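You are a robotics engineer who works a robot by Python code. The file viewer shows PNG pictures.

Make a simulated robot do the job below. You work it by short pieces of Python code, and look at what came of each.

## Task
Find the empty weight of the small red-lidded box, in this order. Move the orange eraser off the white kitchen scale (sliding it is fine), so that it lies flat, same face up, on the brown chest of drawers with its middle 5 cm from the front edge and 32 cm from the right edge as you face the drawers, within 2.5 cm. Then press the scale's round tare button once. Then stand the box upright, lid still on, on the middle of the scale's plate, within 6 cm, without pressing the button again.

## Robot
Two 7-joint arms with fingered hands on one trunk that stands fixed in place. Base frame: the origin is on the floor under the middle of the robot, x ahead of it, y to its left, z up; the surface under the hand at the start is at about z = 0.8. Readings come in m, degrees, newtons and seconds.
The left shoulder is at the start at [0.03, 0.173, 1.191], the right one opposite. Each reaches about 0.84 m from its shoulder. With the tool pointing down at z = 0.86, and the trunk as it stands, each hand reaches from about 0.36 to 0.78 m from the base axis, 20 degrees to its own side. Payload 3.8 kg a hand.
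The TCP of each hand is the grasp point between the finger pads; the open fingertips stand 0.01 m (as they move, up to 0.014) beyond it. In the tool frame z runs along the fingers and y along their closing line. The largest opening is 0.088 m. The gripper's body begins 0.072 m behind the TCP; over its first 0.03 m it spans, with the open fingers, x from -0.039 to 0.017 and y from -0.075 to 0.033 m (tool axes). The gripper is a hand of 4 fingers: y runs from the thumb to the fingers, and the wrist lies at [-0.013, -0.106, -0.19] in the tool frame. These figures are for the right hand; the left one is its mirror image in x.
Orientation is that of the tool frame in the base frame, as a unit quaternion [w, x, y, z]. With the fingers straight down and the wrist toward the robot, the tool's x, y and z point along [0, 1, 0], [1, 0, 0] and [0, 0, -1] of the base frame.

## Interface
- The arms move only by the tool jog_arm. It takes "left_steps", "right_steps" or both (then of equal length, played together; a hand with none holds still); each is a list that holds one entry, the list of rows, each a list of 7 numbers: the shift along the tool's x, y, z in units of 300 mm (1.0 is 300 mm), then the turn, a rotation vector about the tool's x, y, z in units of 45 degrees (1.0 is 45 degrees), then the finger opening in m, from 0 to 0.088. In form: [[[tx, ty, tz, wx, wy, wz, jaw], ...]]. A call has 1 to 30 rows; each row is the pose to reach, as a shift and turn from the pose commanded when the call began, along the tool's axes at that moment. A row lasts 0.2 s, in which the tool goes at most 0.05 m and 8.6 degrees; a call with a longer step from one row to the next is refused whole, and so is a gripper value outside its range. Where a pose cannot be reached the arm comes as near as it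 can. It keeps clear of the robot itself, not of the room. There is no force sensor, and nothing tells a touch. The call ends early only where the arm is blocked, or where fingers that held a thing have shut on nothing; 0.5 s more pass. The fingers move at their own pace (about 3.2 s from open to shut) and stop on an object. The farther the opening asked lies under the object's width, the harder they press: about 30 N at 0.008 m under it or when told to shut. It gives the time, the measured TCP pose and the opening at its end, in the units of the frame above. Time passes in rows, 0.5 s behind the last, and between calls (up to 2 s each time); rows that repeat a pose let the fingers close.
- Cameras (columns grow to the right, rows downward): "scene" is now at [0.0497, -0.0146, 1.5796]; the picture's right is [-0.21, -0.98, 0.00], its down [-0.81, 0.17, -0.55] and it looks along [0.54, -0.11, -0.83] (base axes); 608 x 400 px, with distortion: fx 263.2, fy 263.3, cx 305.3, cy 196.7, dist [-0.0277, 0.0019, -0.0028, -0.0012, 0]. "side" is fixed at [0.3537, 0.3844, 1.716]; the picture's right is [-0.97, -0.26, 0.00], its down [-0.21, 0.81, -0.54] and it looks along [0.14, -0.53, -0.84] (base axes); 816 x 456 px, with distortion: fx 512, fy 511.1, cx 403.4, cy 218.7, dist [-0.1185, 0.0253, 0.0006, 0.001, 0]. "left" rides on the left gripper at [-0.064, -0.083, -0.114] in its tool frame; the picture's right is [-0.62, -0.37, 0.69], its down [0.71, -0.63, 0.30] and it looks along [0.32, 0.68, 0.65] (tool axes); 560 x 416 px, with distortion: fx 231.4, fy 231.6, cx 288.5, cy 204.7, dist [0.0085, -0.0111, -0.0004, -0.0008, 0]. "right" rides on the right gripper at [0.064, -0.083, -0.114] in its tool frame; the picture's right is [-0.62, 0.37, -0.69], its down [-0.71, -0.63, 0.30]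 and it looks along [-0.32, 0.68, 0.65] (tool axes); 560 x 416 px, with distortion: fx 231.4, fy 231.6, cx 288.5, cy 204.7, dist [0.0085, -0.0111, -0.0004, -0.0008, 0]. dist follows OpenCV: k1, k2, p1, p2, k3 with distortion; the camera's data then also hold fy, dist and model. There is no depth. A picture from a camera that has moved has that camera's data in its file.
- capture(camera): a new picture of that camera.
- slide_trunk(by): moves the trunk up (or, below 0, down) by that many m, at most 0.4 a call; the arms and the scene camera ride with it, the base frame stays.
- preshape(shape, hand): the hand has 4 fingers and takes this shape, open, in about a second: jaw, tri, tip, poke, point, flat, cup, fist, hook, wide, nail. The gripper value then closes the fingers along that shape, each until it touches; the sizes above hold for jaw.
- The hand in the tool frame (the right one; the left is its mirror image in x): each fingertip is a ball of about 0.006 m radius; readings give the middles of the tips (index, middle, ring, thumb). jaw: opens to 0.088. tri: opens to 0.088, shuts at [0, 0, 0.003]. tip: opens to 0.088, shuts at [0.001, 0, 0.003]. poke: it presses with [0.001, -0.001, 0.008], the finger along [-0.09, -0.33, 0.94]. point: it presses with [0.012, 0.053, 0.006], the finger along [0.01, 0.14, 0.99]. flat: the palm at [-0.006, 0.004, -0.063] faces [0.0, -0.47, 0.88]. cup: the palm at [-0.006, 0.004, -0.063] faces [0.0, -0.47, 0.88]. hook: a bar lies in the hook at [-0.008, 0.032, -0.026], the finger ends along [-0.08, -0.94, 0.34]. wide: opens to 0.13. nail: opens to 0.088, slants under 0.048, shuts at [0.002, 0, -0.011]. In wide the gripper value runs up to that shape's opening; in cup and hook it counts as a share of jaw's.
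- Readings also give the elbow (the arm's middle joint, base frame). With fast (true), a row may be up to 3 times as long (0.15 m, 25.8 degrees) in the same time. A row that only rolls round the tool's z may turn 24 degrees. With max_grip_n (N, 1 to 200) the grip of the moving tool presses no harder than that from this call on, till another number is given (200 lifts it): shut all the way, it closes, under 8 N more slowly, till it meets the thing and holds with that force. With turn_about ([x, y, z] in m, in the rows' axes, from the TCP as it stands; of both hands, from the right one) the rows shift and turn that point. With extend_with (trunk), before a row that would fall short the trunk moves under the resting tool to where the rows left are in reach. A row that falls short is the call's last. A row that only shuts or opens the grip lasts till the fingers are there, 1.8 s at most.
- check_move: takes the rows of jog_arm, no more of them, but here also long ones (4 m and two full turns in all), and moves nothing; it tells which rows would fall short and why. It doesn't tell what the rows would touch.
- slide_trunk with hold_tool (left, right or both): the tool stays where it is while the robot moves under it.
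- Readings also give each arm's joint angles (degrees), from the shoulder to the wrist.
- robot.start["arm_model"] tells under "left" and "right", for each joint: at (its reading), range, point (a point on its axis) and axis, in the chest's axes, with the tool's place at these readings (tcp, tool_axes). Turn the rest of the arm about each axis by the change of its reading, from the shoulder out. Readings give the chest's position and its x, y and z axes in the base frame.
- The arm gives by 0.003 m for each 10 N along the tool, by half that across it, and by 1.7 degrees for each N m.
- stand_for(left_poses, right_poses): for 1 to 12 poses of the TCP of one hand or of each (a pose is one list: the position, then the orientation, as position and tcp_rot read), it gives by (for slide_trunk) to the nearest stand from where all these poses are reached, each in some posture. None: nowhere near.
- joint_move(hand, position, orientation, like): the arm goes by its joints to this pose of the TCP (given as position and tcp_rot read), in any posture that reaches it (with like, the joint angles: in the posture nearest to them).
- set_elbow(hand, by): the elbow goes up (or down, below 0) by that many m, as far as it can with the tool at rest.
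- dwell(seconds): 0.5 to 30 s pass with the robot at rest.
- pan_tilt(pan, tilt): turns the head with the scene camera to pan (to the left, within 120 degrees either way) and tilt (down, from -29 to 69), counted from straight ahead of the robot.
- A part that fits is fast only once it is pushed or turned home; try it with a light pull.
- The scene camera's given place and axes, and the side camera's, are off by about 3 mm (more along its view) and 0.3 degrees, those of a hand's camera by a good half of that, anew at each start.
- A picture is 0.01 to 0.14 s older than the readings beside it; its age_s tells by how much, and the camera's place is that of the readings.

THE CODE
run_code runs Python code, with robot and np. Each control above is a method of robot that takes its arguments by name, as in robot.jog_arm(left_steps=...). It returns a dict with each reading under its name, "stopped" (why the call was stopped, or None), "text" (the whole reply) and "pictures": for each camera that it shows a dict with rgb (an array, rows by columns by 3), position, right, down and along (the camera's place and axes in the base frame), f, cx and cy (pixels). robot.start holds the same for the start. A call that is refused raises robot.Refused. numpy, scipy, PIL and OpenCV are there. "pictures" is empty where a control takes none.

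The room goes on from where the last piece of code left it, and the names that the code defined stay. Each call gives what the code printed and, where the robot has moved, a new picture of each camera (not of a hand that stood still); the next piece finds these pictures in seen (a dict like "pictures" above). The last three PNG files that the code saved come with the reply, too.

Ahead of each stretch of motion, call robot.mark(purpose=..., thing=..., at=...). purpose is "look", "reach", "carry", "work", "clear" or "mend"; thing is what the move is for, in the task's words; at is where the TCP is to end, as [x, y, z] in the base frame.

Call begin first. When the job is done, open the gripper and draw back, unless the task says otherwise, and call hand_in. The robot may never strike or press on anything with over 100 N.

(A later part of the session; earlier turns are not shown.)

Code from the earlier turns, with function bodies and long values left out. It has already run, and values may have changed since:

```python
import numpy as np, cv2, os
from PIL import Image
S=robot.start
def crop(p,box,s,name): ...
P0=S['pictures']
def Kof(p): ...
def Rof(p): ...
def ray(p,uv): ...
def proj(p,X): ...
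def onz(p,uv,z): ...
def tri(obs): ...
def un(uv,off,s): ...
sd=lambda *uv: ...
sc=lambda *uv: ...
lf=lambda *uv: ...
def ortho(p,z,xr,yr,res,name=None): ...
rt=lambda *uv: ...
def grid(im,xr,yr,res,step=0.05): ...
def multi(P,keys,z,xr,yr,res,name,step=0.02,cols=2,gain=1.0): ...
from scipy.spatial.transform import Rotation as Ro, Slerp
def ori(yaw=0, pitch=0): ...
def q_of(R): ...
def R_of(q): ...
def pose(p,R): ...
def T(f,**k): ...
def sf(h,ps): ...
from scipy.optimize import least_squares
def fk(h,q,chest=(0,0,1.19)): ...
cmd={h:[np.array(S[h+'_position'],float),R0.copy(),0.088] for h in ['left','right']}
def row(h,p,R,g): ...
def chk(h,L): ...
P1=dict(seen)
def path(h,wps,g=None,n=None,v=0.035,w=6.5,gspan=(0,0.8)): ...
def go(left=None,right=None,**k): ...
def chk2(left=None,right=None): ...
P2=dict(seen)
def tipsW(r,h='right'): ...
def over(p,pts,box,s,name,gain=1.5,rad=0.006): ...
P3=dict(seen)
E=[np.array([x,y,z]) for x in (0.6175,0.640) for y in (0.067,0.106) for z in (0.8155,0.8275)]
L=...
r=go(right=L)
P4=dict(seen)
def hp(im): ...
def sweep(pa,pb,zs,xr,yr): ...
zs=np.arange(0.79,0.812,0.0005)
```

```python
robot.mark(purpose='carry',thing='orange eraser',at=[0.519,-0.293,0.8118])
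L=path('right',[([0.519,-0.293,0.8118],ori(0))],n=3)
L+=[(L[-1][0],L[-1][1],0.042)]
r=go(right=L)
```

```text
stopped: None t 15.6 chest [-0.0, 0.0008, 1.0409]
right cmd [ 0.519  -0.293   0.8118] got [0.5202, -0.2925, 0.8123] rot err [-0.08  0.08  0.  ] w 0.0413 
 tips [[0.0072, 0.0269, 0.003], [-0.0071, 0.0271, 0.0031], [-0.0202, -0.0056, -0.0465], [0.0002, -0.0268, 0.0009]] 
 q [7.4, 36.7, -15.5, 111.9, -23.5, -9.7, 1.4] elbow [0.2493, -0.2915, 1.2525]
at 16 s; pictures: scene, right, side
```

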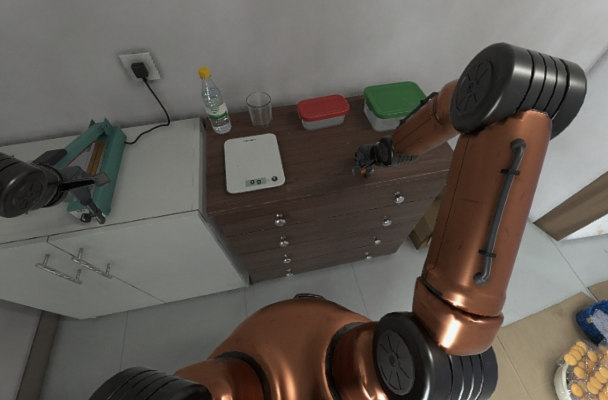

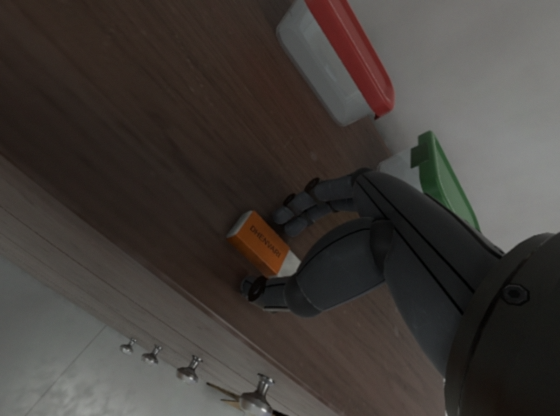

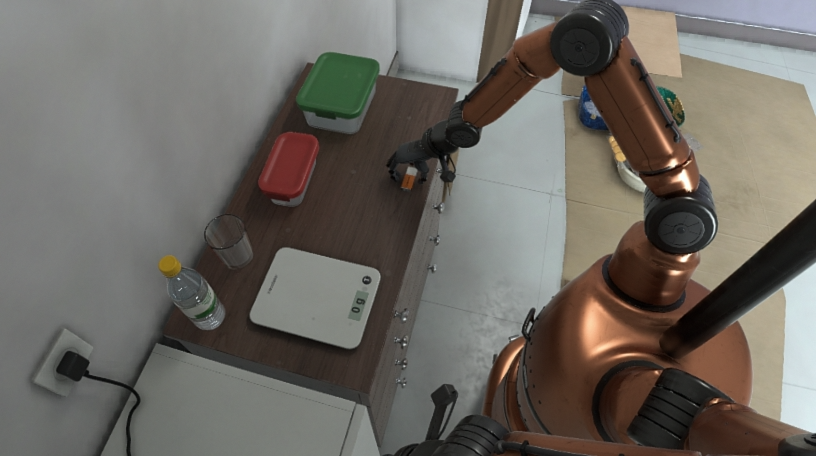

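```python
P5=dict(seen)
robot.mark(purpose='reach',thing='tare button',at=[0.536,-0.027,0.85])
L=path('right',[([0.519,-0.290,0.846],ori(0)),([0.527,-0.16,0.872],ori(0)),([0.536,-0.027,0.85],ori(0))],n=14)
r=go(right=L)
r=T(robot.preshape,shape='poke',hand='right')
```

```text
stopped: None t 18.8 chest [-0.0, 0.001, 1.0409]
right cmd [ 0.536 -0.027  0.85 ] got [0.5351, -0.0258, 0.8497] rot err [-0.08  0.08  0.  ] w 0.0418 
 tips [[0.0072, 0.0269, 0.003], [-0.0071, 0.0271, 0.0031], [-0.0202, -0.0056, -0.0465], [0.0002, -0.0268, 0.0009]] 
 q [-48.6, 54.2, -41.1, 108.1, 6.2, -1.7, 16.6] elbow [0.231, -0.0479, 1.2637]
time: 20.4
left_position: [0.4093, 0.3299, 0.9998]
left_tcp_rot: [0.0, 0.573, 0.82, 0.002]
left_gripper_width: 0.0878
left_shape: jaw
left_fingertips: [[-0.0055, 0.049, 0.002], [0.009, 0.0499, 0.0027], [0.0237, 0.0501, 0.0005], [0.0003, -0.0491, 0.0011]]
left_joint angles: [-21.7, -3.7, -35.1, 127.3, -63.2, 23.1, 52.0]
left_elbow: [0.0438, 0.2978, 1.3375]
right_position: [0.5351, -0.0261, 0.8497]
right_tcp_rot: [0.0, 0.707, 0.707, 0.001]
right_gripper_width: 0.0002
right_shape: poke
right_fingertips: [[0.0014, 0.0053, 0.0038], [-0.0076, -0.0031, -0.0382], [-0.0198, -0.0057, -0.042], [0.0088, -0.0001, -0.0333]]
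right_joint angles: [-48.5, 54.1, -41.1, 108.2, 6.1, -1.7, 16.6]
right_elbow: [0.231, -0.0479, 1.2637]
trunk travel left (down, up): [-0.048, 0.542]
chest position: [-0.0, 0.0009, 1.0409]
chest axes: [[1.0, 0.0, -0.0002], [0.0, 1.0, -0.0001], [0.0002, 0.0001, 1.0]]
head pan, tilt: [-11.9, 56.3]
at 20 s; pictures: scene, right, side
```

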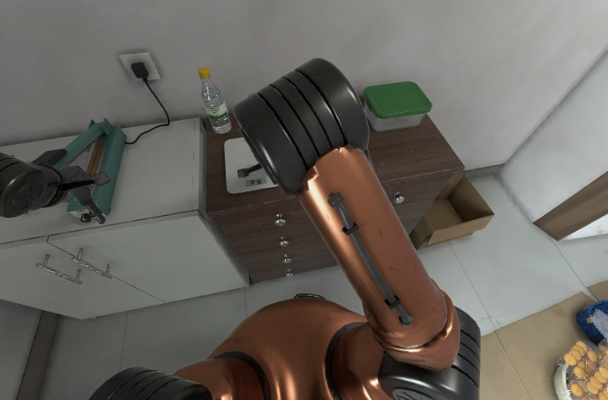

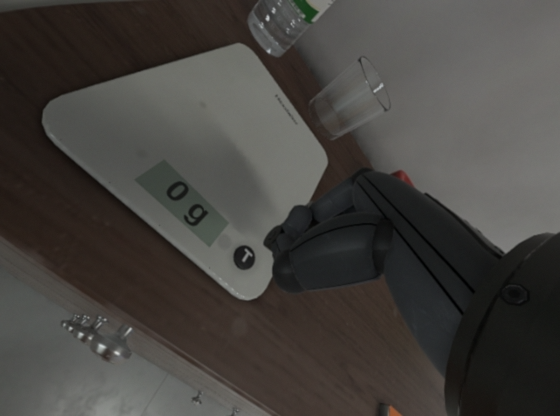

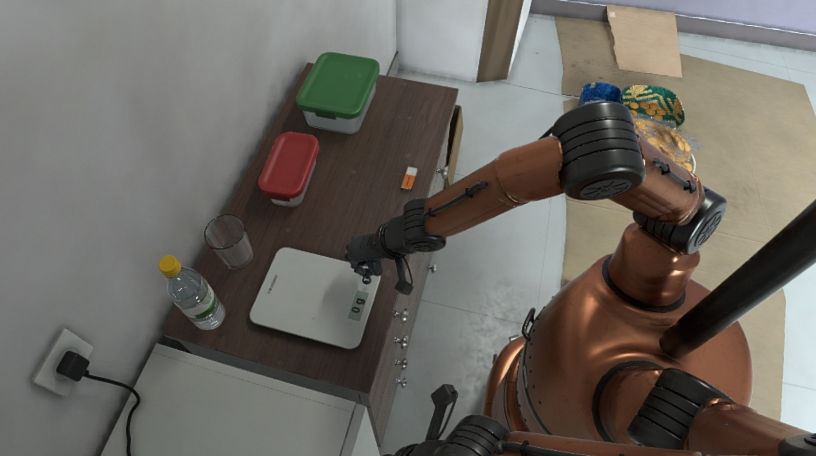

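```python
P6=dict(seen); r6=r
multi(P6,['side'],0.813,(0.44,0.60),(-0.66,-0.22),0.0004,'a.png',gain=1.5,step=0.02,cols=1)
multi(P6,[P1['left'],'right'],0.8155,(0.50,0.58),(-0.06,0.07),0.0002,'b.png',gain=1.3,step=0.01)
over(P6['right'],tipsW(r),(190,180,340,310),7,'c.png',gain=2)
```

```text
at 20 s; pictures: a.png, b.png, c.png
```

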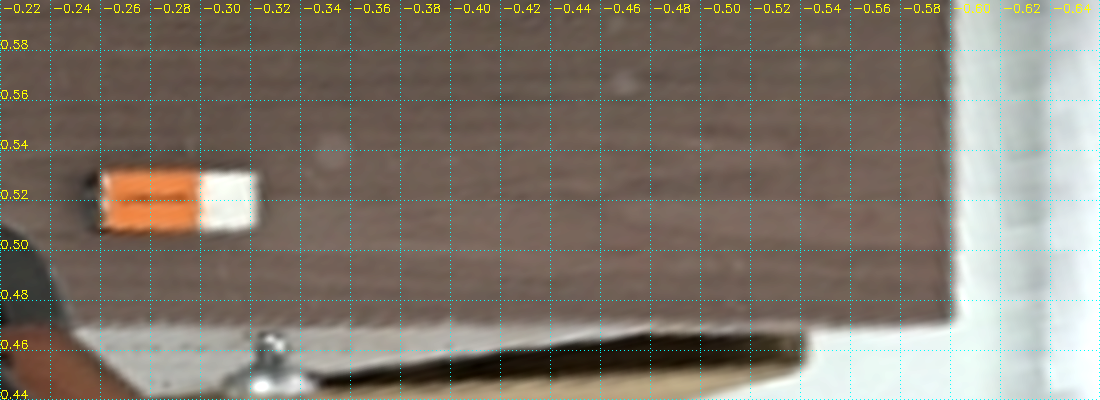

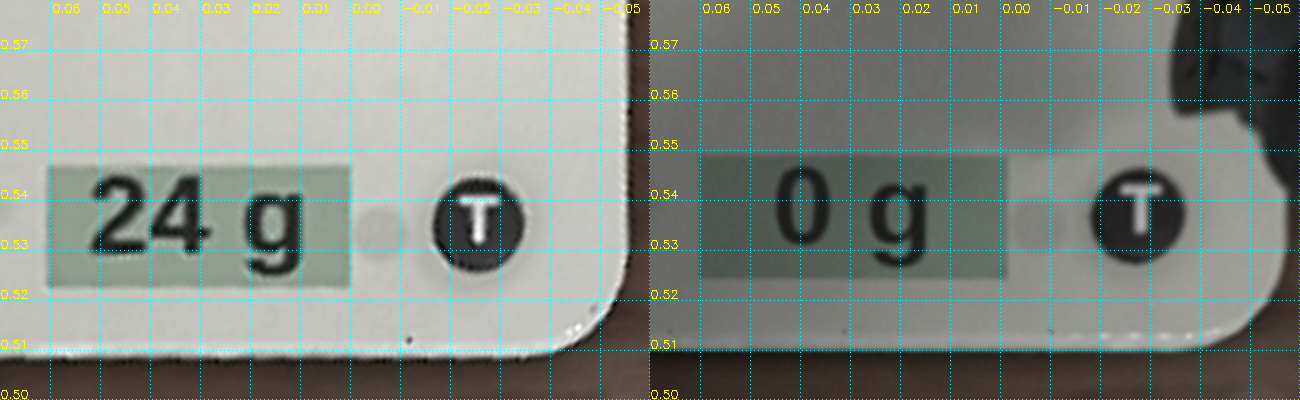

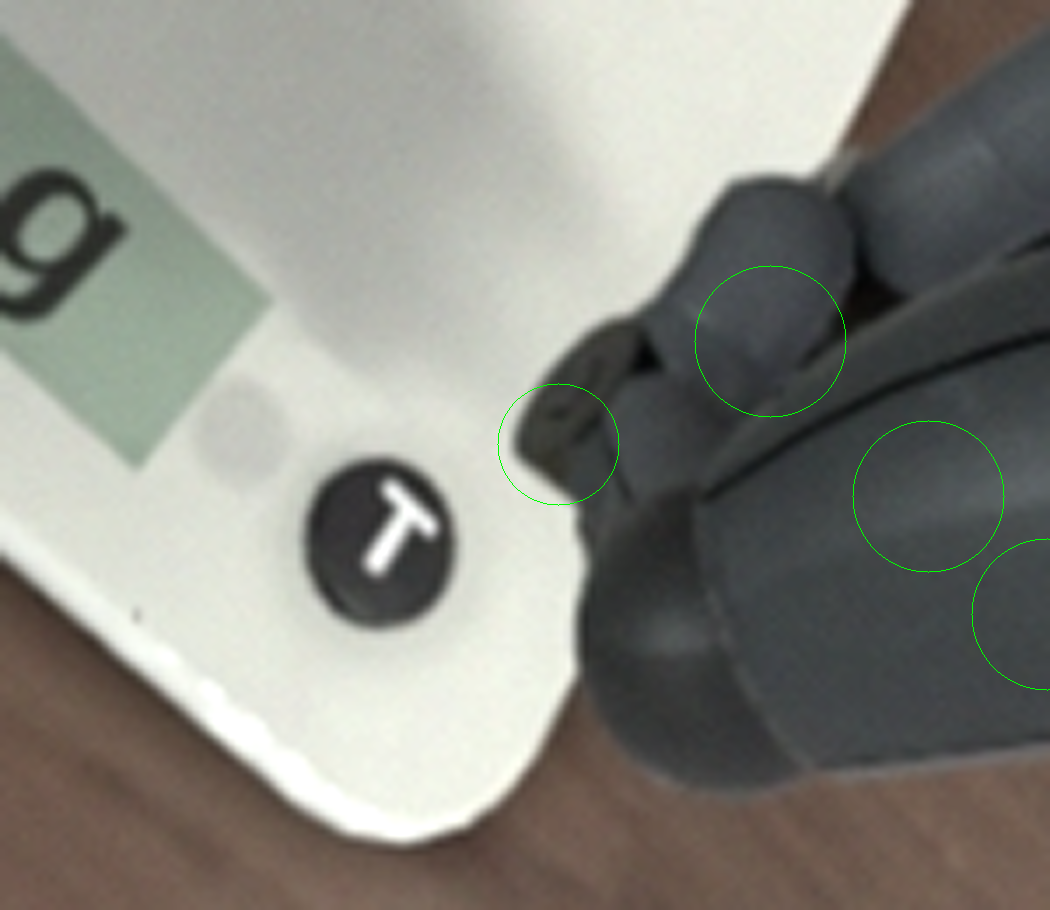

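```python
robot.mark(purpose='work',thing='tare button',at=[0.534,-0.0285,0.8225])
cmd['right'][2]=0.0
L=[(np.array([0.534,-0.0285,z]),ori(0),0.0) for z in (0.843,0.834,0.828,0.825,0.8225)]
r=go(right=L,max_grip_n=30)
```

```text
stopped: None t 21.8 chest [-0.0004, 0.0008, 1.0409]
right cmd [ 0.534  -0.0285  0.8225] got [0.5344, -0.0279, 0.828] rot err [-0.4   0.08  0.08] w 0.0002 
 tips [[0.002, -0.0011, 0.002], [-0.0082, -0.0028, -0.0392], [-0.0212, -0.0055, -0.0459], [0.0044, -0.0028, -0.0339]] 
 q [-46.4, 56.6, -39.4, 108.5, 6.4, -5.4, 16.8] elbow [0.2411, -0.0491, 1.2492]
at 22 s; pictures: scene, right, side
```

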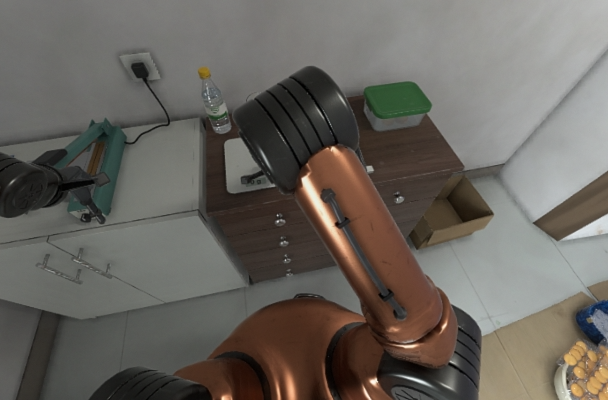

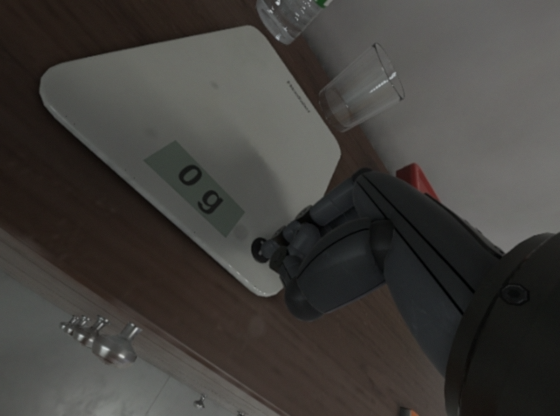

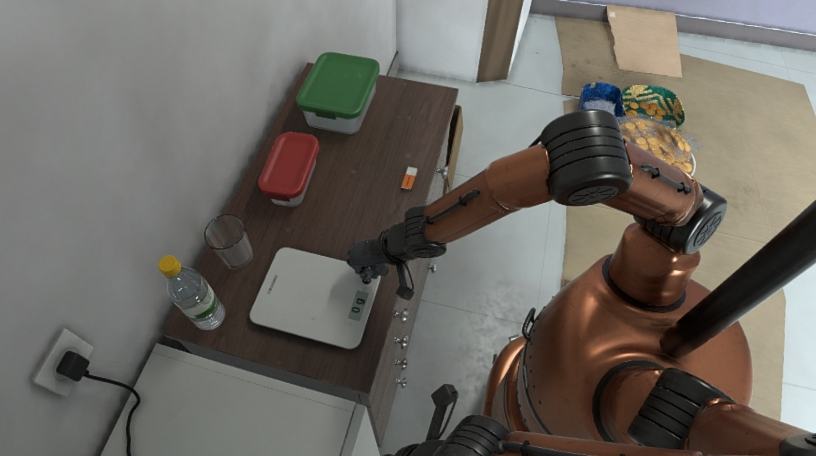

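```python
P7=dict(seen); r7=r
over(P7['right'],tipsW(r)[:1],(215,200,315,300),10,'a.png',gain=2.2)
multi(P7,[P6['right'],'right'],0.8155,(0.50,0.58),(-0.06,0.03),0.00015,'b.png',gain=2.0,step=0.01)
crop(P7['side'],(330,240,410,330),10,'c.png')
```

```text
at 22 s; pictures: a.png, b.png, c.png
```

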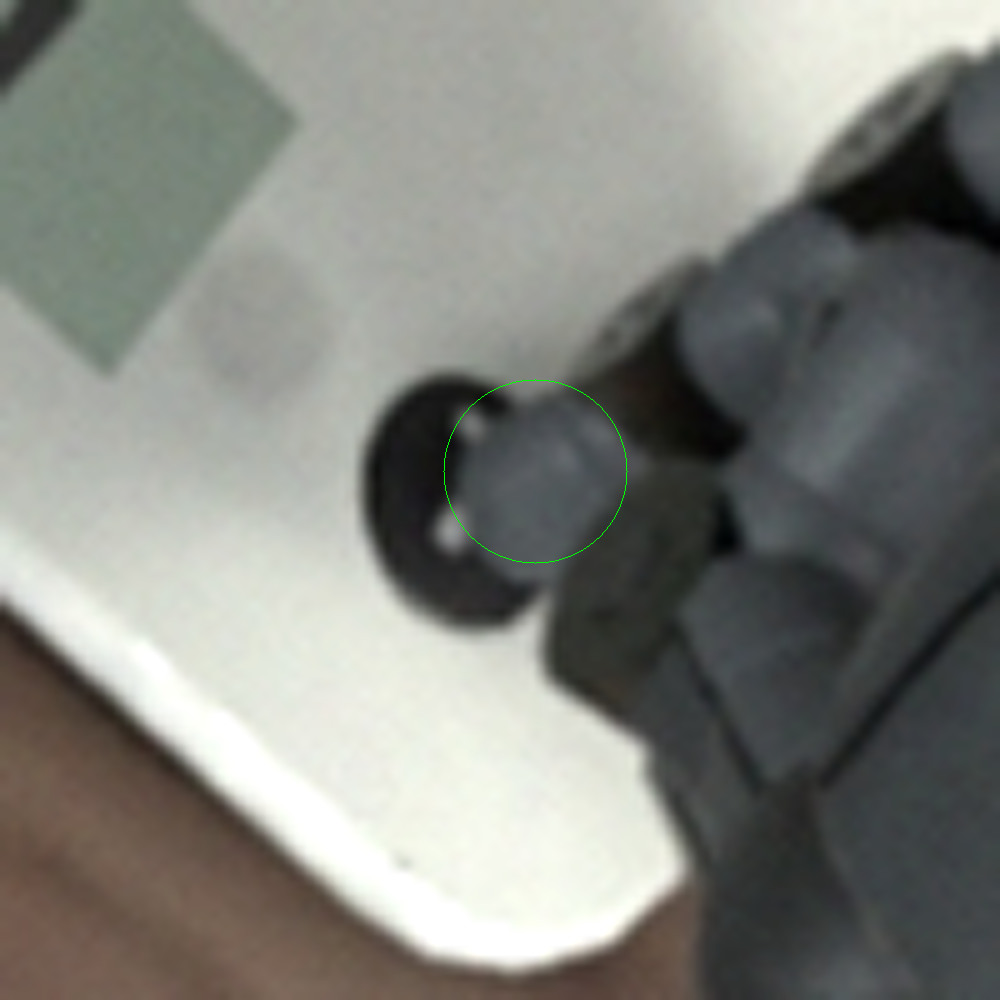

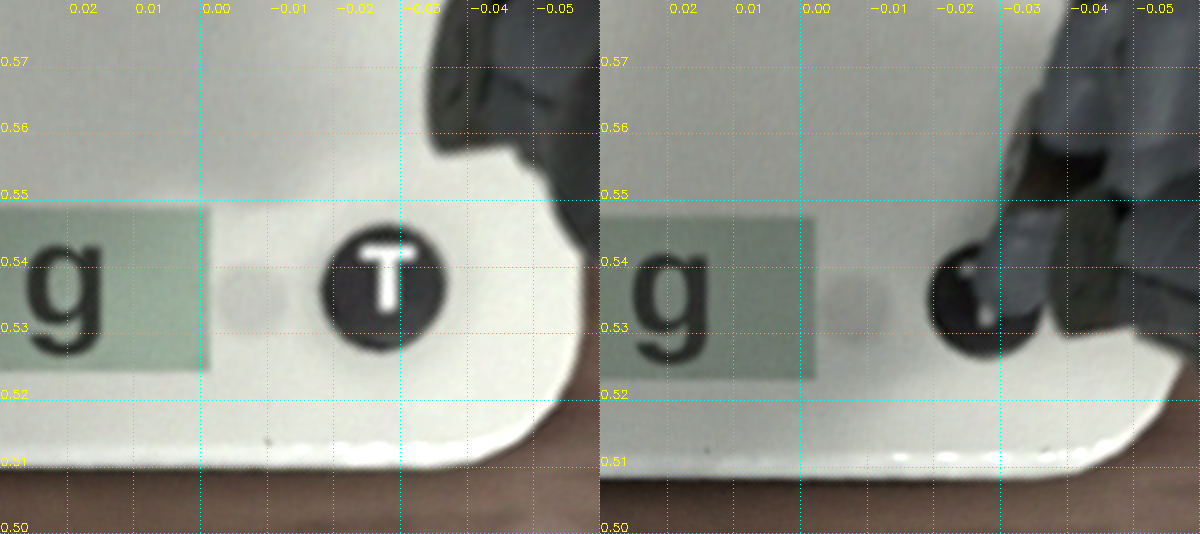

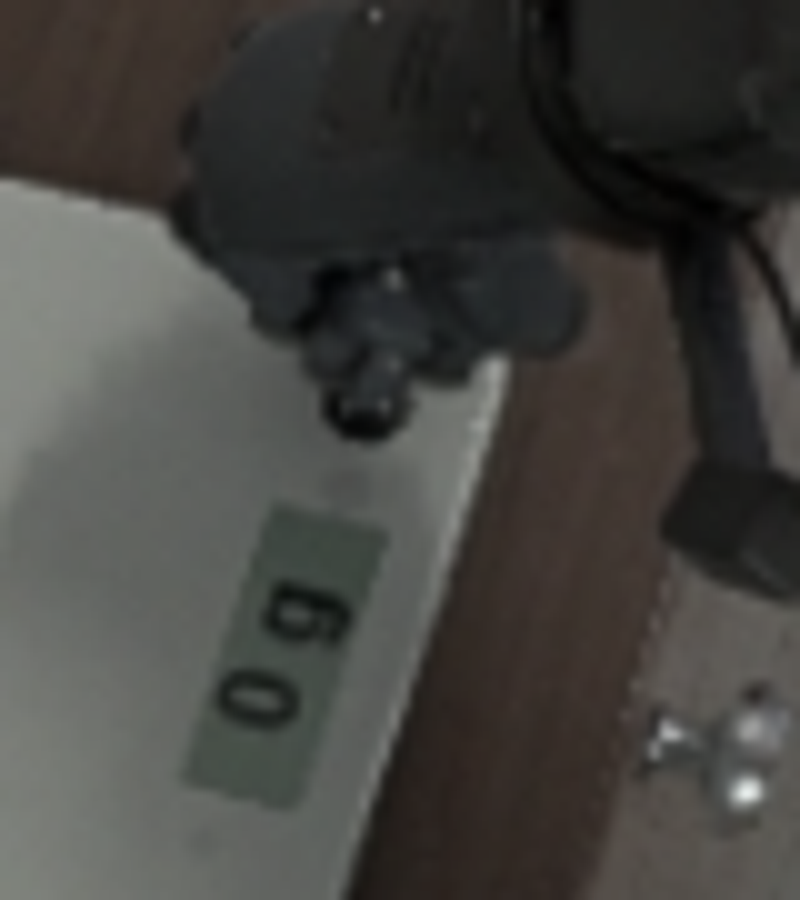

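```python
multi(P0,['side',P1['right'],'left','right'],0.860,(0.69,0.87),(-0.35,-0.11),0.0004,'a.png',gain=1.5)
crop(np.clip(P5['right']['rgb']*2.0,0,255).astype(np.uint8),(250,0,450,170),5,'b.png')
crop(np.clip(P1['right']['rgb']*2.0,0,255).astype(np.uint8),(200,30,360,190),6,'c.png')
print('plug',tri([(P0['side'],np.array([67,328.5])),(P1['left'],np.array([126.5,143.5])),(P4['scene'],np.array([119,55.]))]))
```

```text
plug (array([0.8687, 0.2914, 1.053 ]), [[-0.5, 14.7], [-12.5, 12.4], [18.2, -4.8]])
at 22 s; pictures: a.png, b.png, c.png
```

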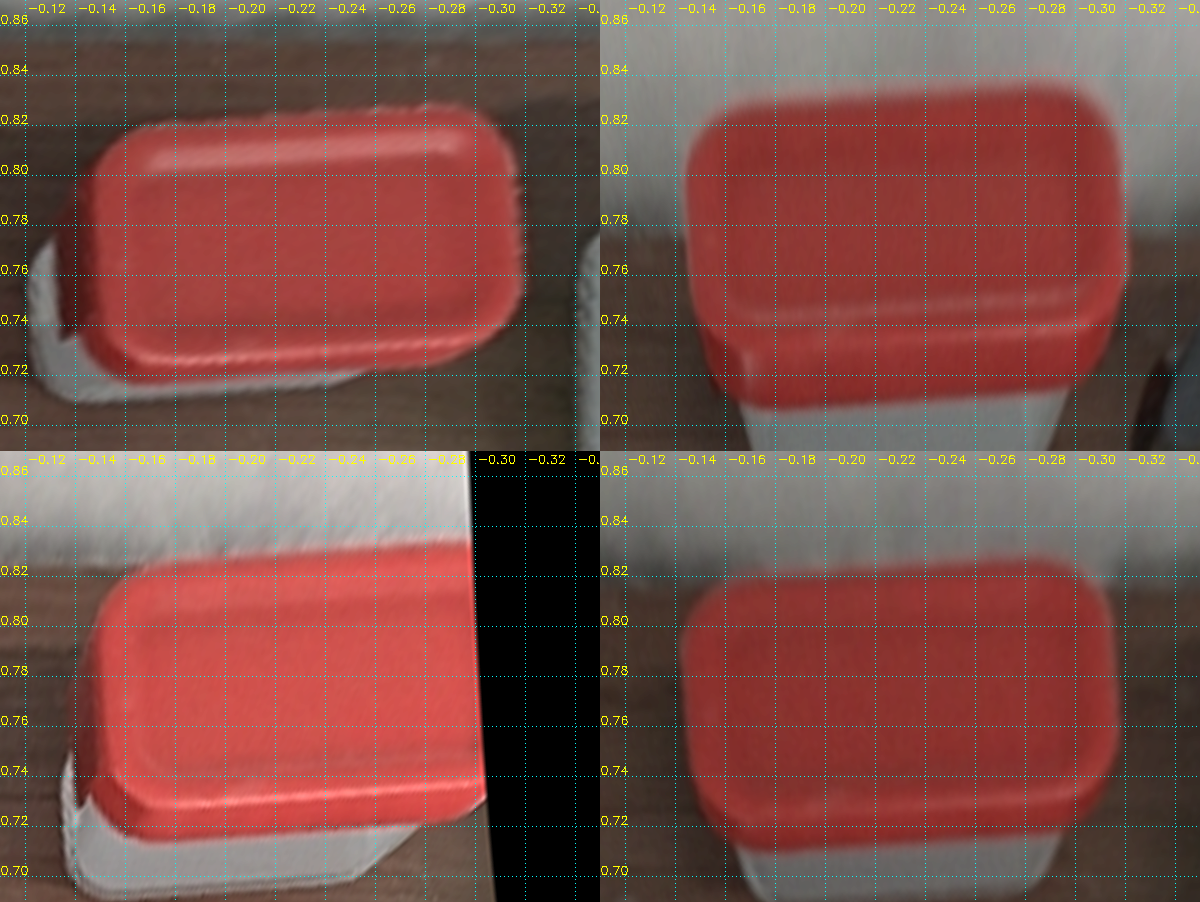

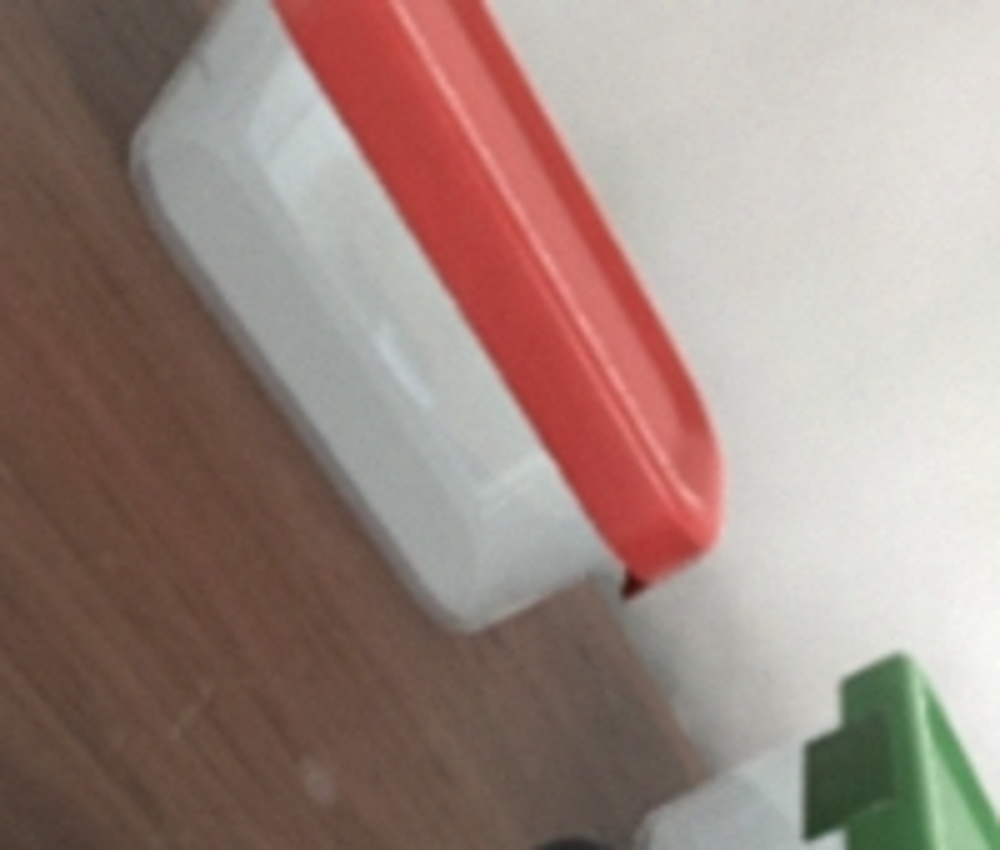

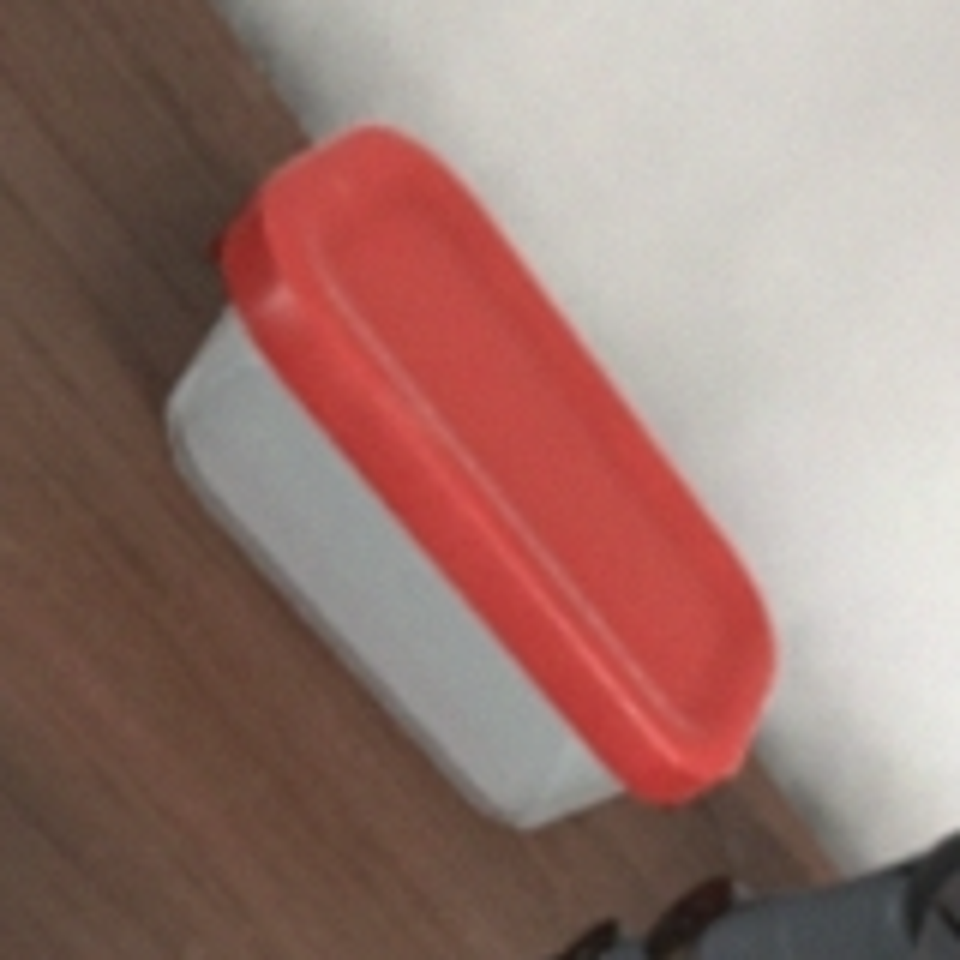

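```python
def redmask(p):
    im=cv2.resize(p['rgb'],None,fx=4,fy=4,interpolation=cv2.INTER_CUBIC).astype(float)
    d=im[...,0]-im[...,1]
    c=((proj(p,[0.775,-0.23,0.865])[0]+.5)*4).astype(int)
    ref=np.median(d[c[1]-6:c[1]+6,c[0]-6:c[0]+6])
    m=(d>ref*0.55).astype(np.uint8)
    n,lab=cv2.connectedComponents(m); ys,xs=np.nonzero(lab==lab[c[1],c[0]])
    return (np.c_[xs,ys]+.5)/4-.5
def lidpts(x):
    cx,cy,yw,a,b,rr,zt,zb=x;pts=[]
    for t in np.radians(np.arange(0,360,7.5)+0.01):
        for z,ins in ((zb,0),(zt-0.002,0),(zt,0.002)):
            pts.append([np.sign(np.cos(t))*(a-rr)+(rr-ins)*np.cos(t),np.sign(np.sin(t))*(b-rr)+(rr-ins)*np.sin(t),z])
    return np.array(pts)@Ro.from_euler('z',yw).as_matrix().T+[cx,cy,0]
views=[P0['side'],P0['right'],P1['right'],P4['right']]
ang=np.radians(np.arange(0,360,5));D=np.c_[np.cos(ang),np.sin(ang)]
sup=[]
for p in views:
    m=redmask(p);s=m@D.T;i=s.argmax(0);sup.append((s.max(0),m[i,1]>2))
def res(x):
    o=[]
    for p,(s,ok) in zip(views,sup):
        o+=list(((proj(p,lidpts(x))@D.T).max(0)-s)[ok])
    return np.array(o)
f=least_squares(res,[0.775,-0.229,0.065,0.05,0.085,0.025,0.866,0.852],loss='soft_l1',f_scale=0.5,x_scale=0.01)
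print(f.x.round(4),np.degrees(f.x[2]),np.std(f.fun))
print('back edge',onz(P0['side'],un((503,98),(140,30),3),0.802),onz(P0['side'],un((70,912),(140,30),3),0.802))
# wall: socket corners
print(tri([(P0['side'],np.array([66,328.5])),(P1['left'],np.array([126.5,143.5]))]),tri([(P0['side'],np.array([66,328.5])),(P4['scene'],np.array([151,52.]))]))
for pit in [6,8,10,12]:
    print(pit,chk('right',[([0.60,-0.1,0.90],ori(3.7,pit),.0),([0.776,-0.229,0.90],ori(3.7,pit),.0),([0.776,-0.229,0.835],ori(3.7,pit),.0)]))
```

```text
[ 0.7719 -0.2312  0.0661  0.0487  0.085   0.0289  0.8662  0.8504] 3.7844412170993067 0.6157462192014661
back edge [ 0.88750384 -0.61198686  0.802     ] [0.88323397 0.18226102 0.802     ]
(array([0.891 , 0.2704, 1.0424]), [[-0.1, -0.3], [0.0, 0.2]]) (array([0.901 , 0.2687, 1.029 ]), [[0.0, 0.2], [0.1, -0.1]])
6 right hand would fall short: row 2 (row 2: the arm is stretched; short by 0.004 m and 0.0 degrees; no clear posture reaches the last pose from here; it does with the tool turned by [2.0, -30.0, 0.0] degrees about the base axes; with extend_with the robot looks for a place from which the rows are in reach)
right fingertips at the last pose, as now bent (base frame): [[0.775, -0.227, 0.833], [0.769, -0.237, 0.874], [0.767, -0.25, 0.881], [0.769, -0.224, 0.869]]
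8 every row is in reach
right fingertips at the last pose, as now bent (base frame): [[0.775, -0.227, 0.833], [0.768, -0.237, 0.874], [0.765, -0.25, 0.88], [0.768, -0.224, 0.869]]
10 every row is in reach
right fingertips at the last pose, as now bent (base frame): [[0.775, -0.227, 0.833], [0.767, -0.237, 0.873], [0.763, -0.251, 0.88], [0.767, -0.224, 0.868]]
12 every row is in reach
right fingertips at the last pose, as now bent (base frame): [[0.775, -0.227, 0.833], [0.765, -0.237, 0.873], [0.762, -0.251, 0.879], [0.766, -0.224, 0.868]]
at 22 s; pictures: scene, side
```

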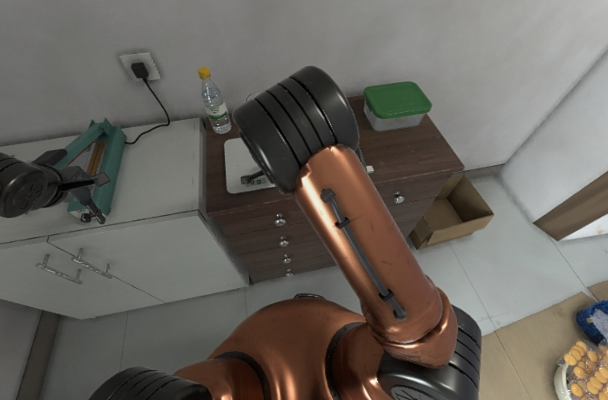

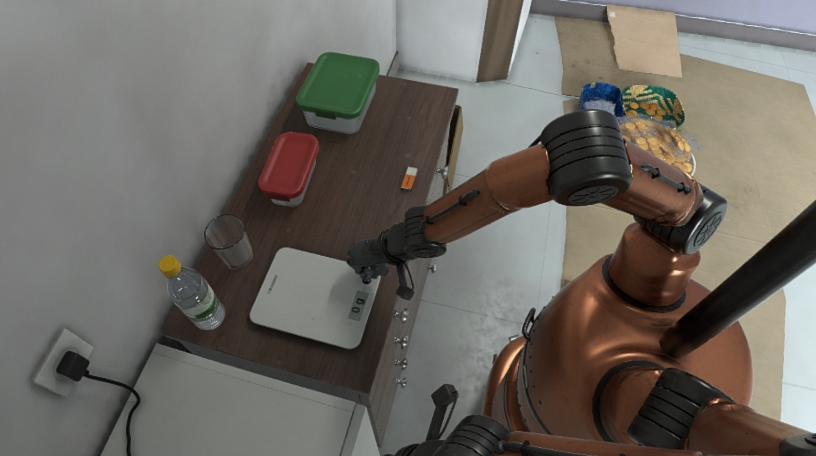

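```python
robot.mark(purpose='reach',thing='small red-lidded box',at=[0.774,-0.229,0.842])
RB=ori(3.8,9)
L=path('right',[([0.535,-0.029,0.85],ori(0)),([0.65,-0.13,0.905],ori(2,6)),([0.773,-0.229,0.905],RB)],n=17)
chk2(right=L)
r=go(right=L)
r=T(robot.preshape,shape='wide',hand='right')
```

```text
every row is in reach
right fingertips at the last pose, as now bent (base frame): [[0.772, -0.227, 0.903], [0.764, -0.237, 0.943], [0.761, -0.251, 0.95], [0.764, -0.224, 0.939]]
stopped: None t 25.6 chest [0.0002, 0.0008, 1.0409]
right cmd [ 0.773 -0.229  0.905] got [0.7728, -0.2291, 0.9038] rot err [ 0.33 -0.21  0.05] w 0.0002 
 tips [[0.0017, 0.0003, 0.0017], [-0.0082, -0.0028, -0.0392], [-0.0212, -0.0055, -0.0459], [0.0044, -0.0028, -0.0339]] 
 q [3.6, 69.2, -7.5, 32.0, -4.0, 31.9, -13.0] elbow [0.3389, -0.2251, 1.1042]
time: 26.5
left_position: [0.4089, 0.3297, 0.9994]
left_tcp_rot: [0.0, 0.573, 0.82, 0.002]
left_gripper_width: 0.0878
left_shape: jaw
left_fingertips: [[-0.0055, 0.049, 0.002], [0.009, 0.0499, 0.0027], [0.0237, 0.0501, 0.0005], [0.0003, -0.0491, 0.0011]]
left_joint angles: [-21.7, -3.7, -35.1, 127.3, -63.2, 23.1, 52.0]
left_elbow: [0.0438, 0.2978, 1.3375]
right_position: [0.7728, -0.2287, 0.9038]
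right_tcp_rot: [0.054, 0.682, 0.728, 0.055]
right_gripper_width: 0.124
right_shape: wide
right_fingertips: [[0.0042, 0.0684, -0.0109], [-0.0086, 0.0648, -0.0095], [-0.0243, 0.062, -0.0088], [-0.0002, -0.0672, -0.0099]]
right_joint angles: [3.5, 69.2, -7.5, 32.1, -4.0, 31.8, -13.0]
right_elbow: [0.3389, -0.2251, 1.1042]
trunk travel left (down, up): [-0.048, 0.542]
chest position: [0.0001, 0.0008, 1.0409]
chest axes: [[1.0, 0.0, -0.0003], [0.0, 1.0, 0.0], [0.0003, 0.0, 1.0]]
head pan, tilt: [-11.9, 56.3]
at 27 s; pictures: scene, right, side
```

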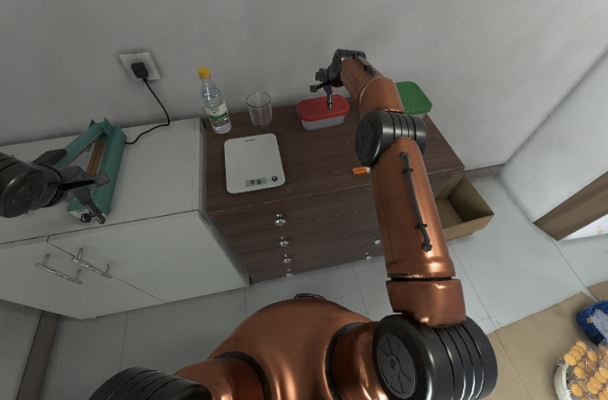

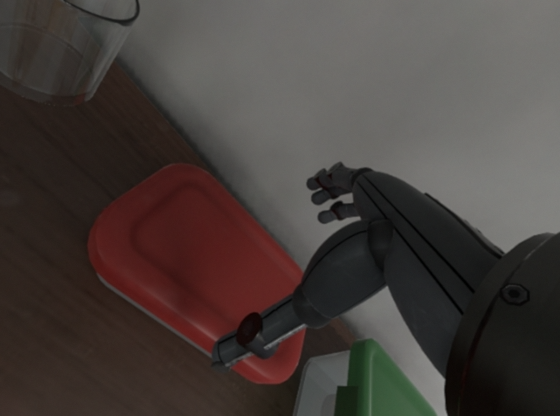

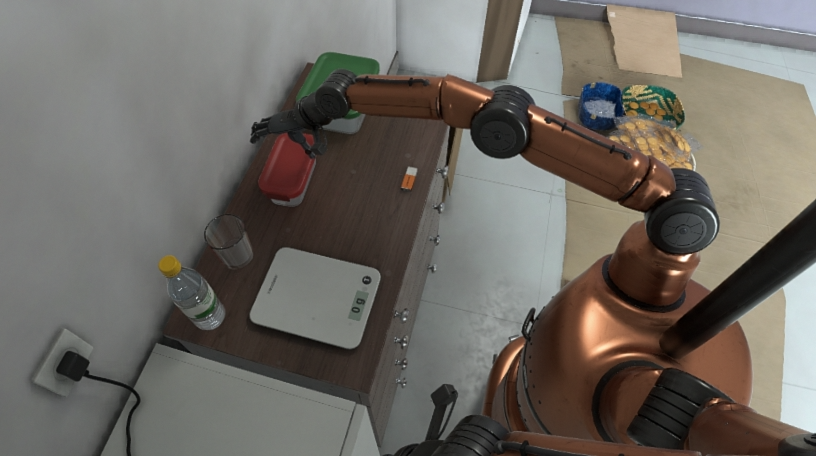

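```python
P8=dict(seen); r8=r; cmd['right'][2]=0.13
print(tipsW(r).round(4))
multi(P8,['right'],0.866,(0.69,0.87),(-0.35,-0.11),0.0003,'a.png',gain=1.8,cols=1)
over(P8['side'],tipsW(r),(235,70,365,215),8,'b.png',gain=1.8)
over(P8['right'],tipsW(r),(190,140,430,390),4,'c.png',gain=2)
```

```text
[[ 0.8383 -0.2202  0.9251]
 [ 0.8358 -0.2332  0.9232]
 [ 0.8342 -0.249   0.9221]
 [ 0.705  -0.2333  0.9033]]
at 27 s; pictures: a.png, b.png, c.png
```

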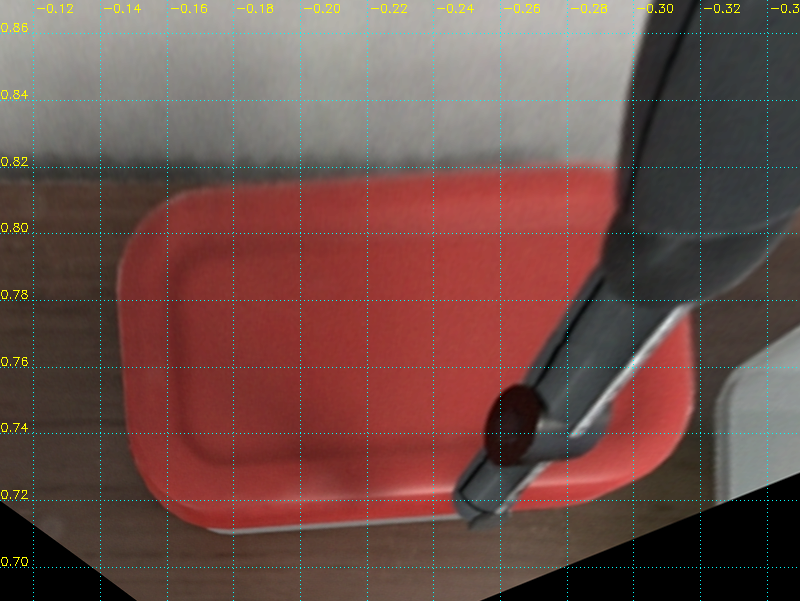

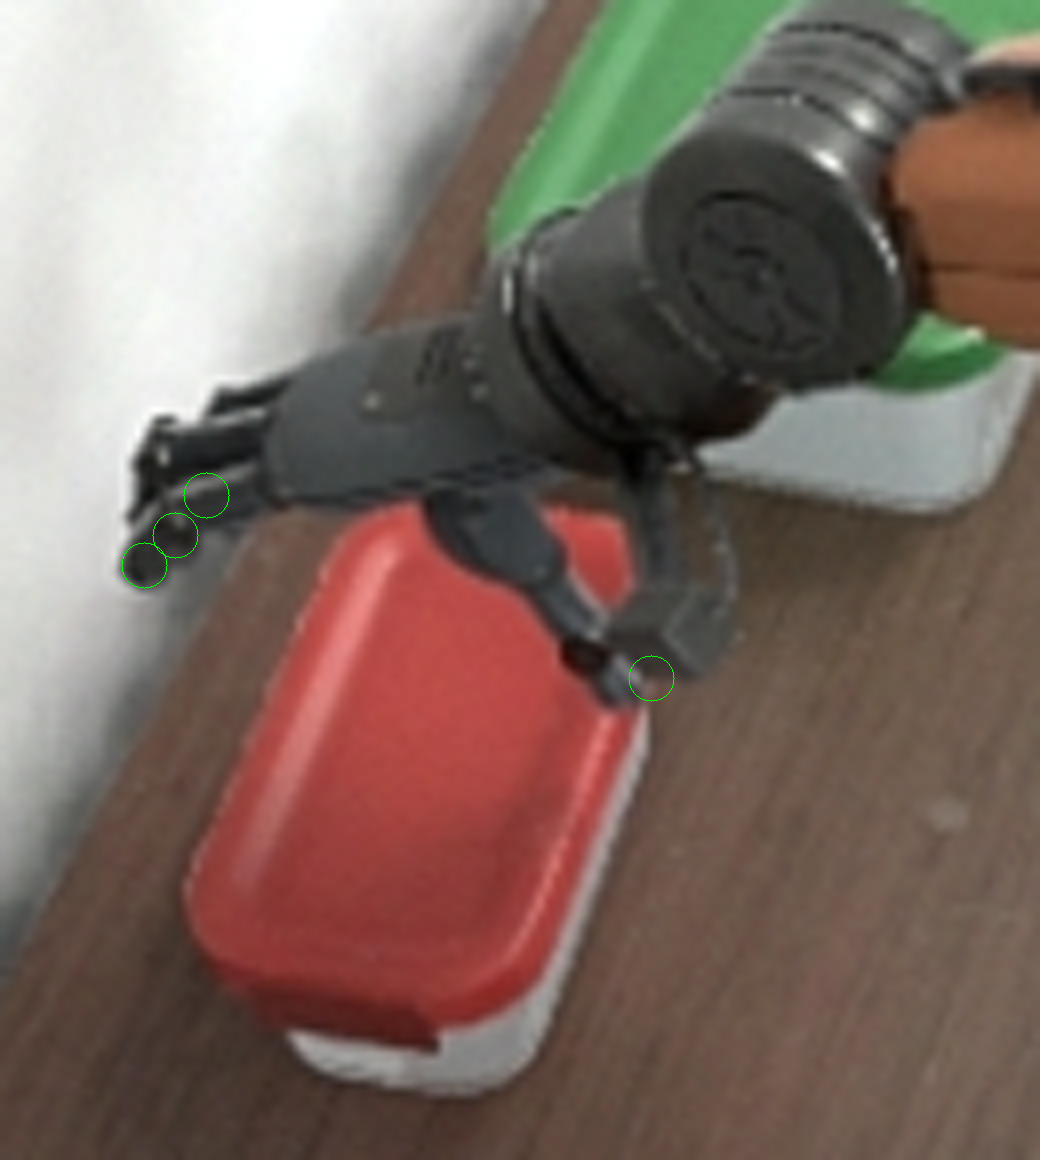

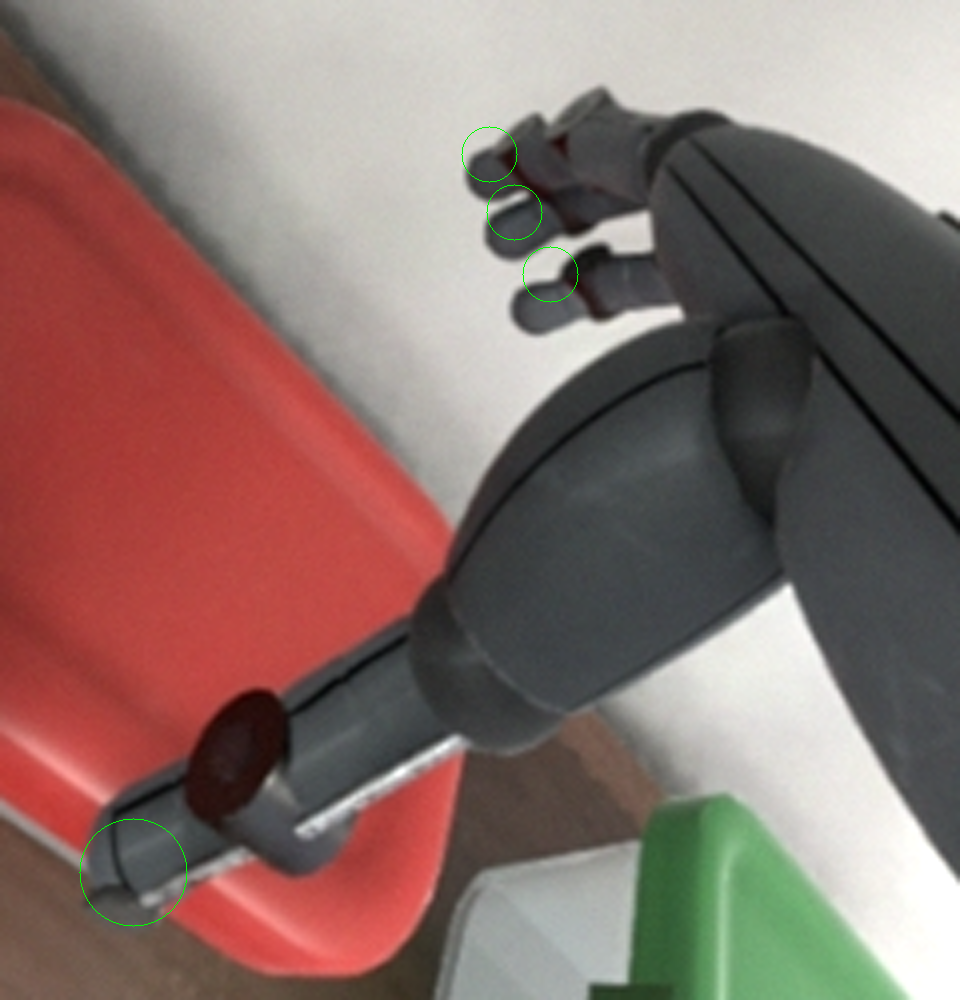

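```python
c1=robot.capture(camera='right'); c2=robot.capture(camera='side')
print(c1['text'][:600])
def toolplane(p,r,x0=0.0,res=0.0003,gain=2.2):
    ys=np.arange(-0.10,0.10,res);zs=np.arange(-0.10,0.03,res)
    Z,Y=np.meshgrid(zs,ys,indexing='ij')
    W=np.array(r['right_position'])+np.c_[np.full(Y.size,x0),Y.ravel(),Z.ravel()]@R_of(r['right_tcp_rot']).T
    uv=proj(p,W).reshape(*Y.shape,2).astype(np.float32)
    im=np.clip(cv2.remap(p['rgb'],uv[...,0],uv[...,1],cv2.INTER_CUBIC)*gain,0,255).astype(np.uint8)
    for y in np.arange(-0.08,0.1,0.02):
        c=int((y+0.1)/res);im[::4,c]=(0,255,255);cv2.putText(im,f'{y:.2f}',(c,12),0,0.4,(255,255,0))
    for z in np.arange(-0.08,0.03,0.02):
        c=int((z+0.1)/res);im[c,::4]=(0,255,255);cv2.putText(im,f'{z:.2f}',(0,c),0,0.4,(255,255,0))
    return im
Image.fromarray(np.vstack([np.hstack([toolplane(P0['right'],S),toolplane(P0['side'],S)]),np.hstack([toolplane(c1['pictures']['right'],r8),toolplane(c2['pictures']['side'],r8)])])).save('a.png')
for pit in [4,5,6,7]:
    print(pit,chk('right',[([0.770,-0.229,0.87],ori(3.8,pit),.13),([0.770,-0.229,0.848],ori(3.8,pit),.13)]).split('\n')[0])
```

```text
taken
4 right hand would fall short: row 1 (row 1: the arm is stretched; short by 0.004 m and 1.0 degrees; no clear posture reaches the last pose from here; it does with the tool turned by [2.0, -30.0, 0.0] degrees about the base axes; with extend_with the robot looks for a place from which the rows are in reach)
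5 every row is in reach
6 every row is in reach
7 every row is in reach
at 27 s; pictures: scene, side, a.png
```

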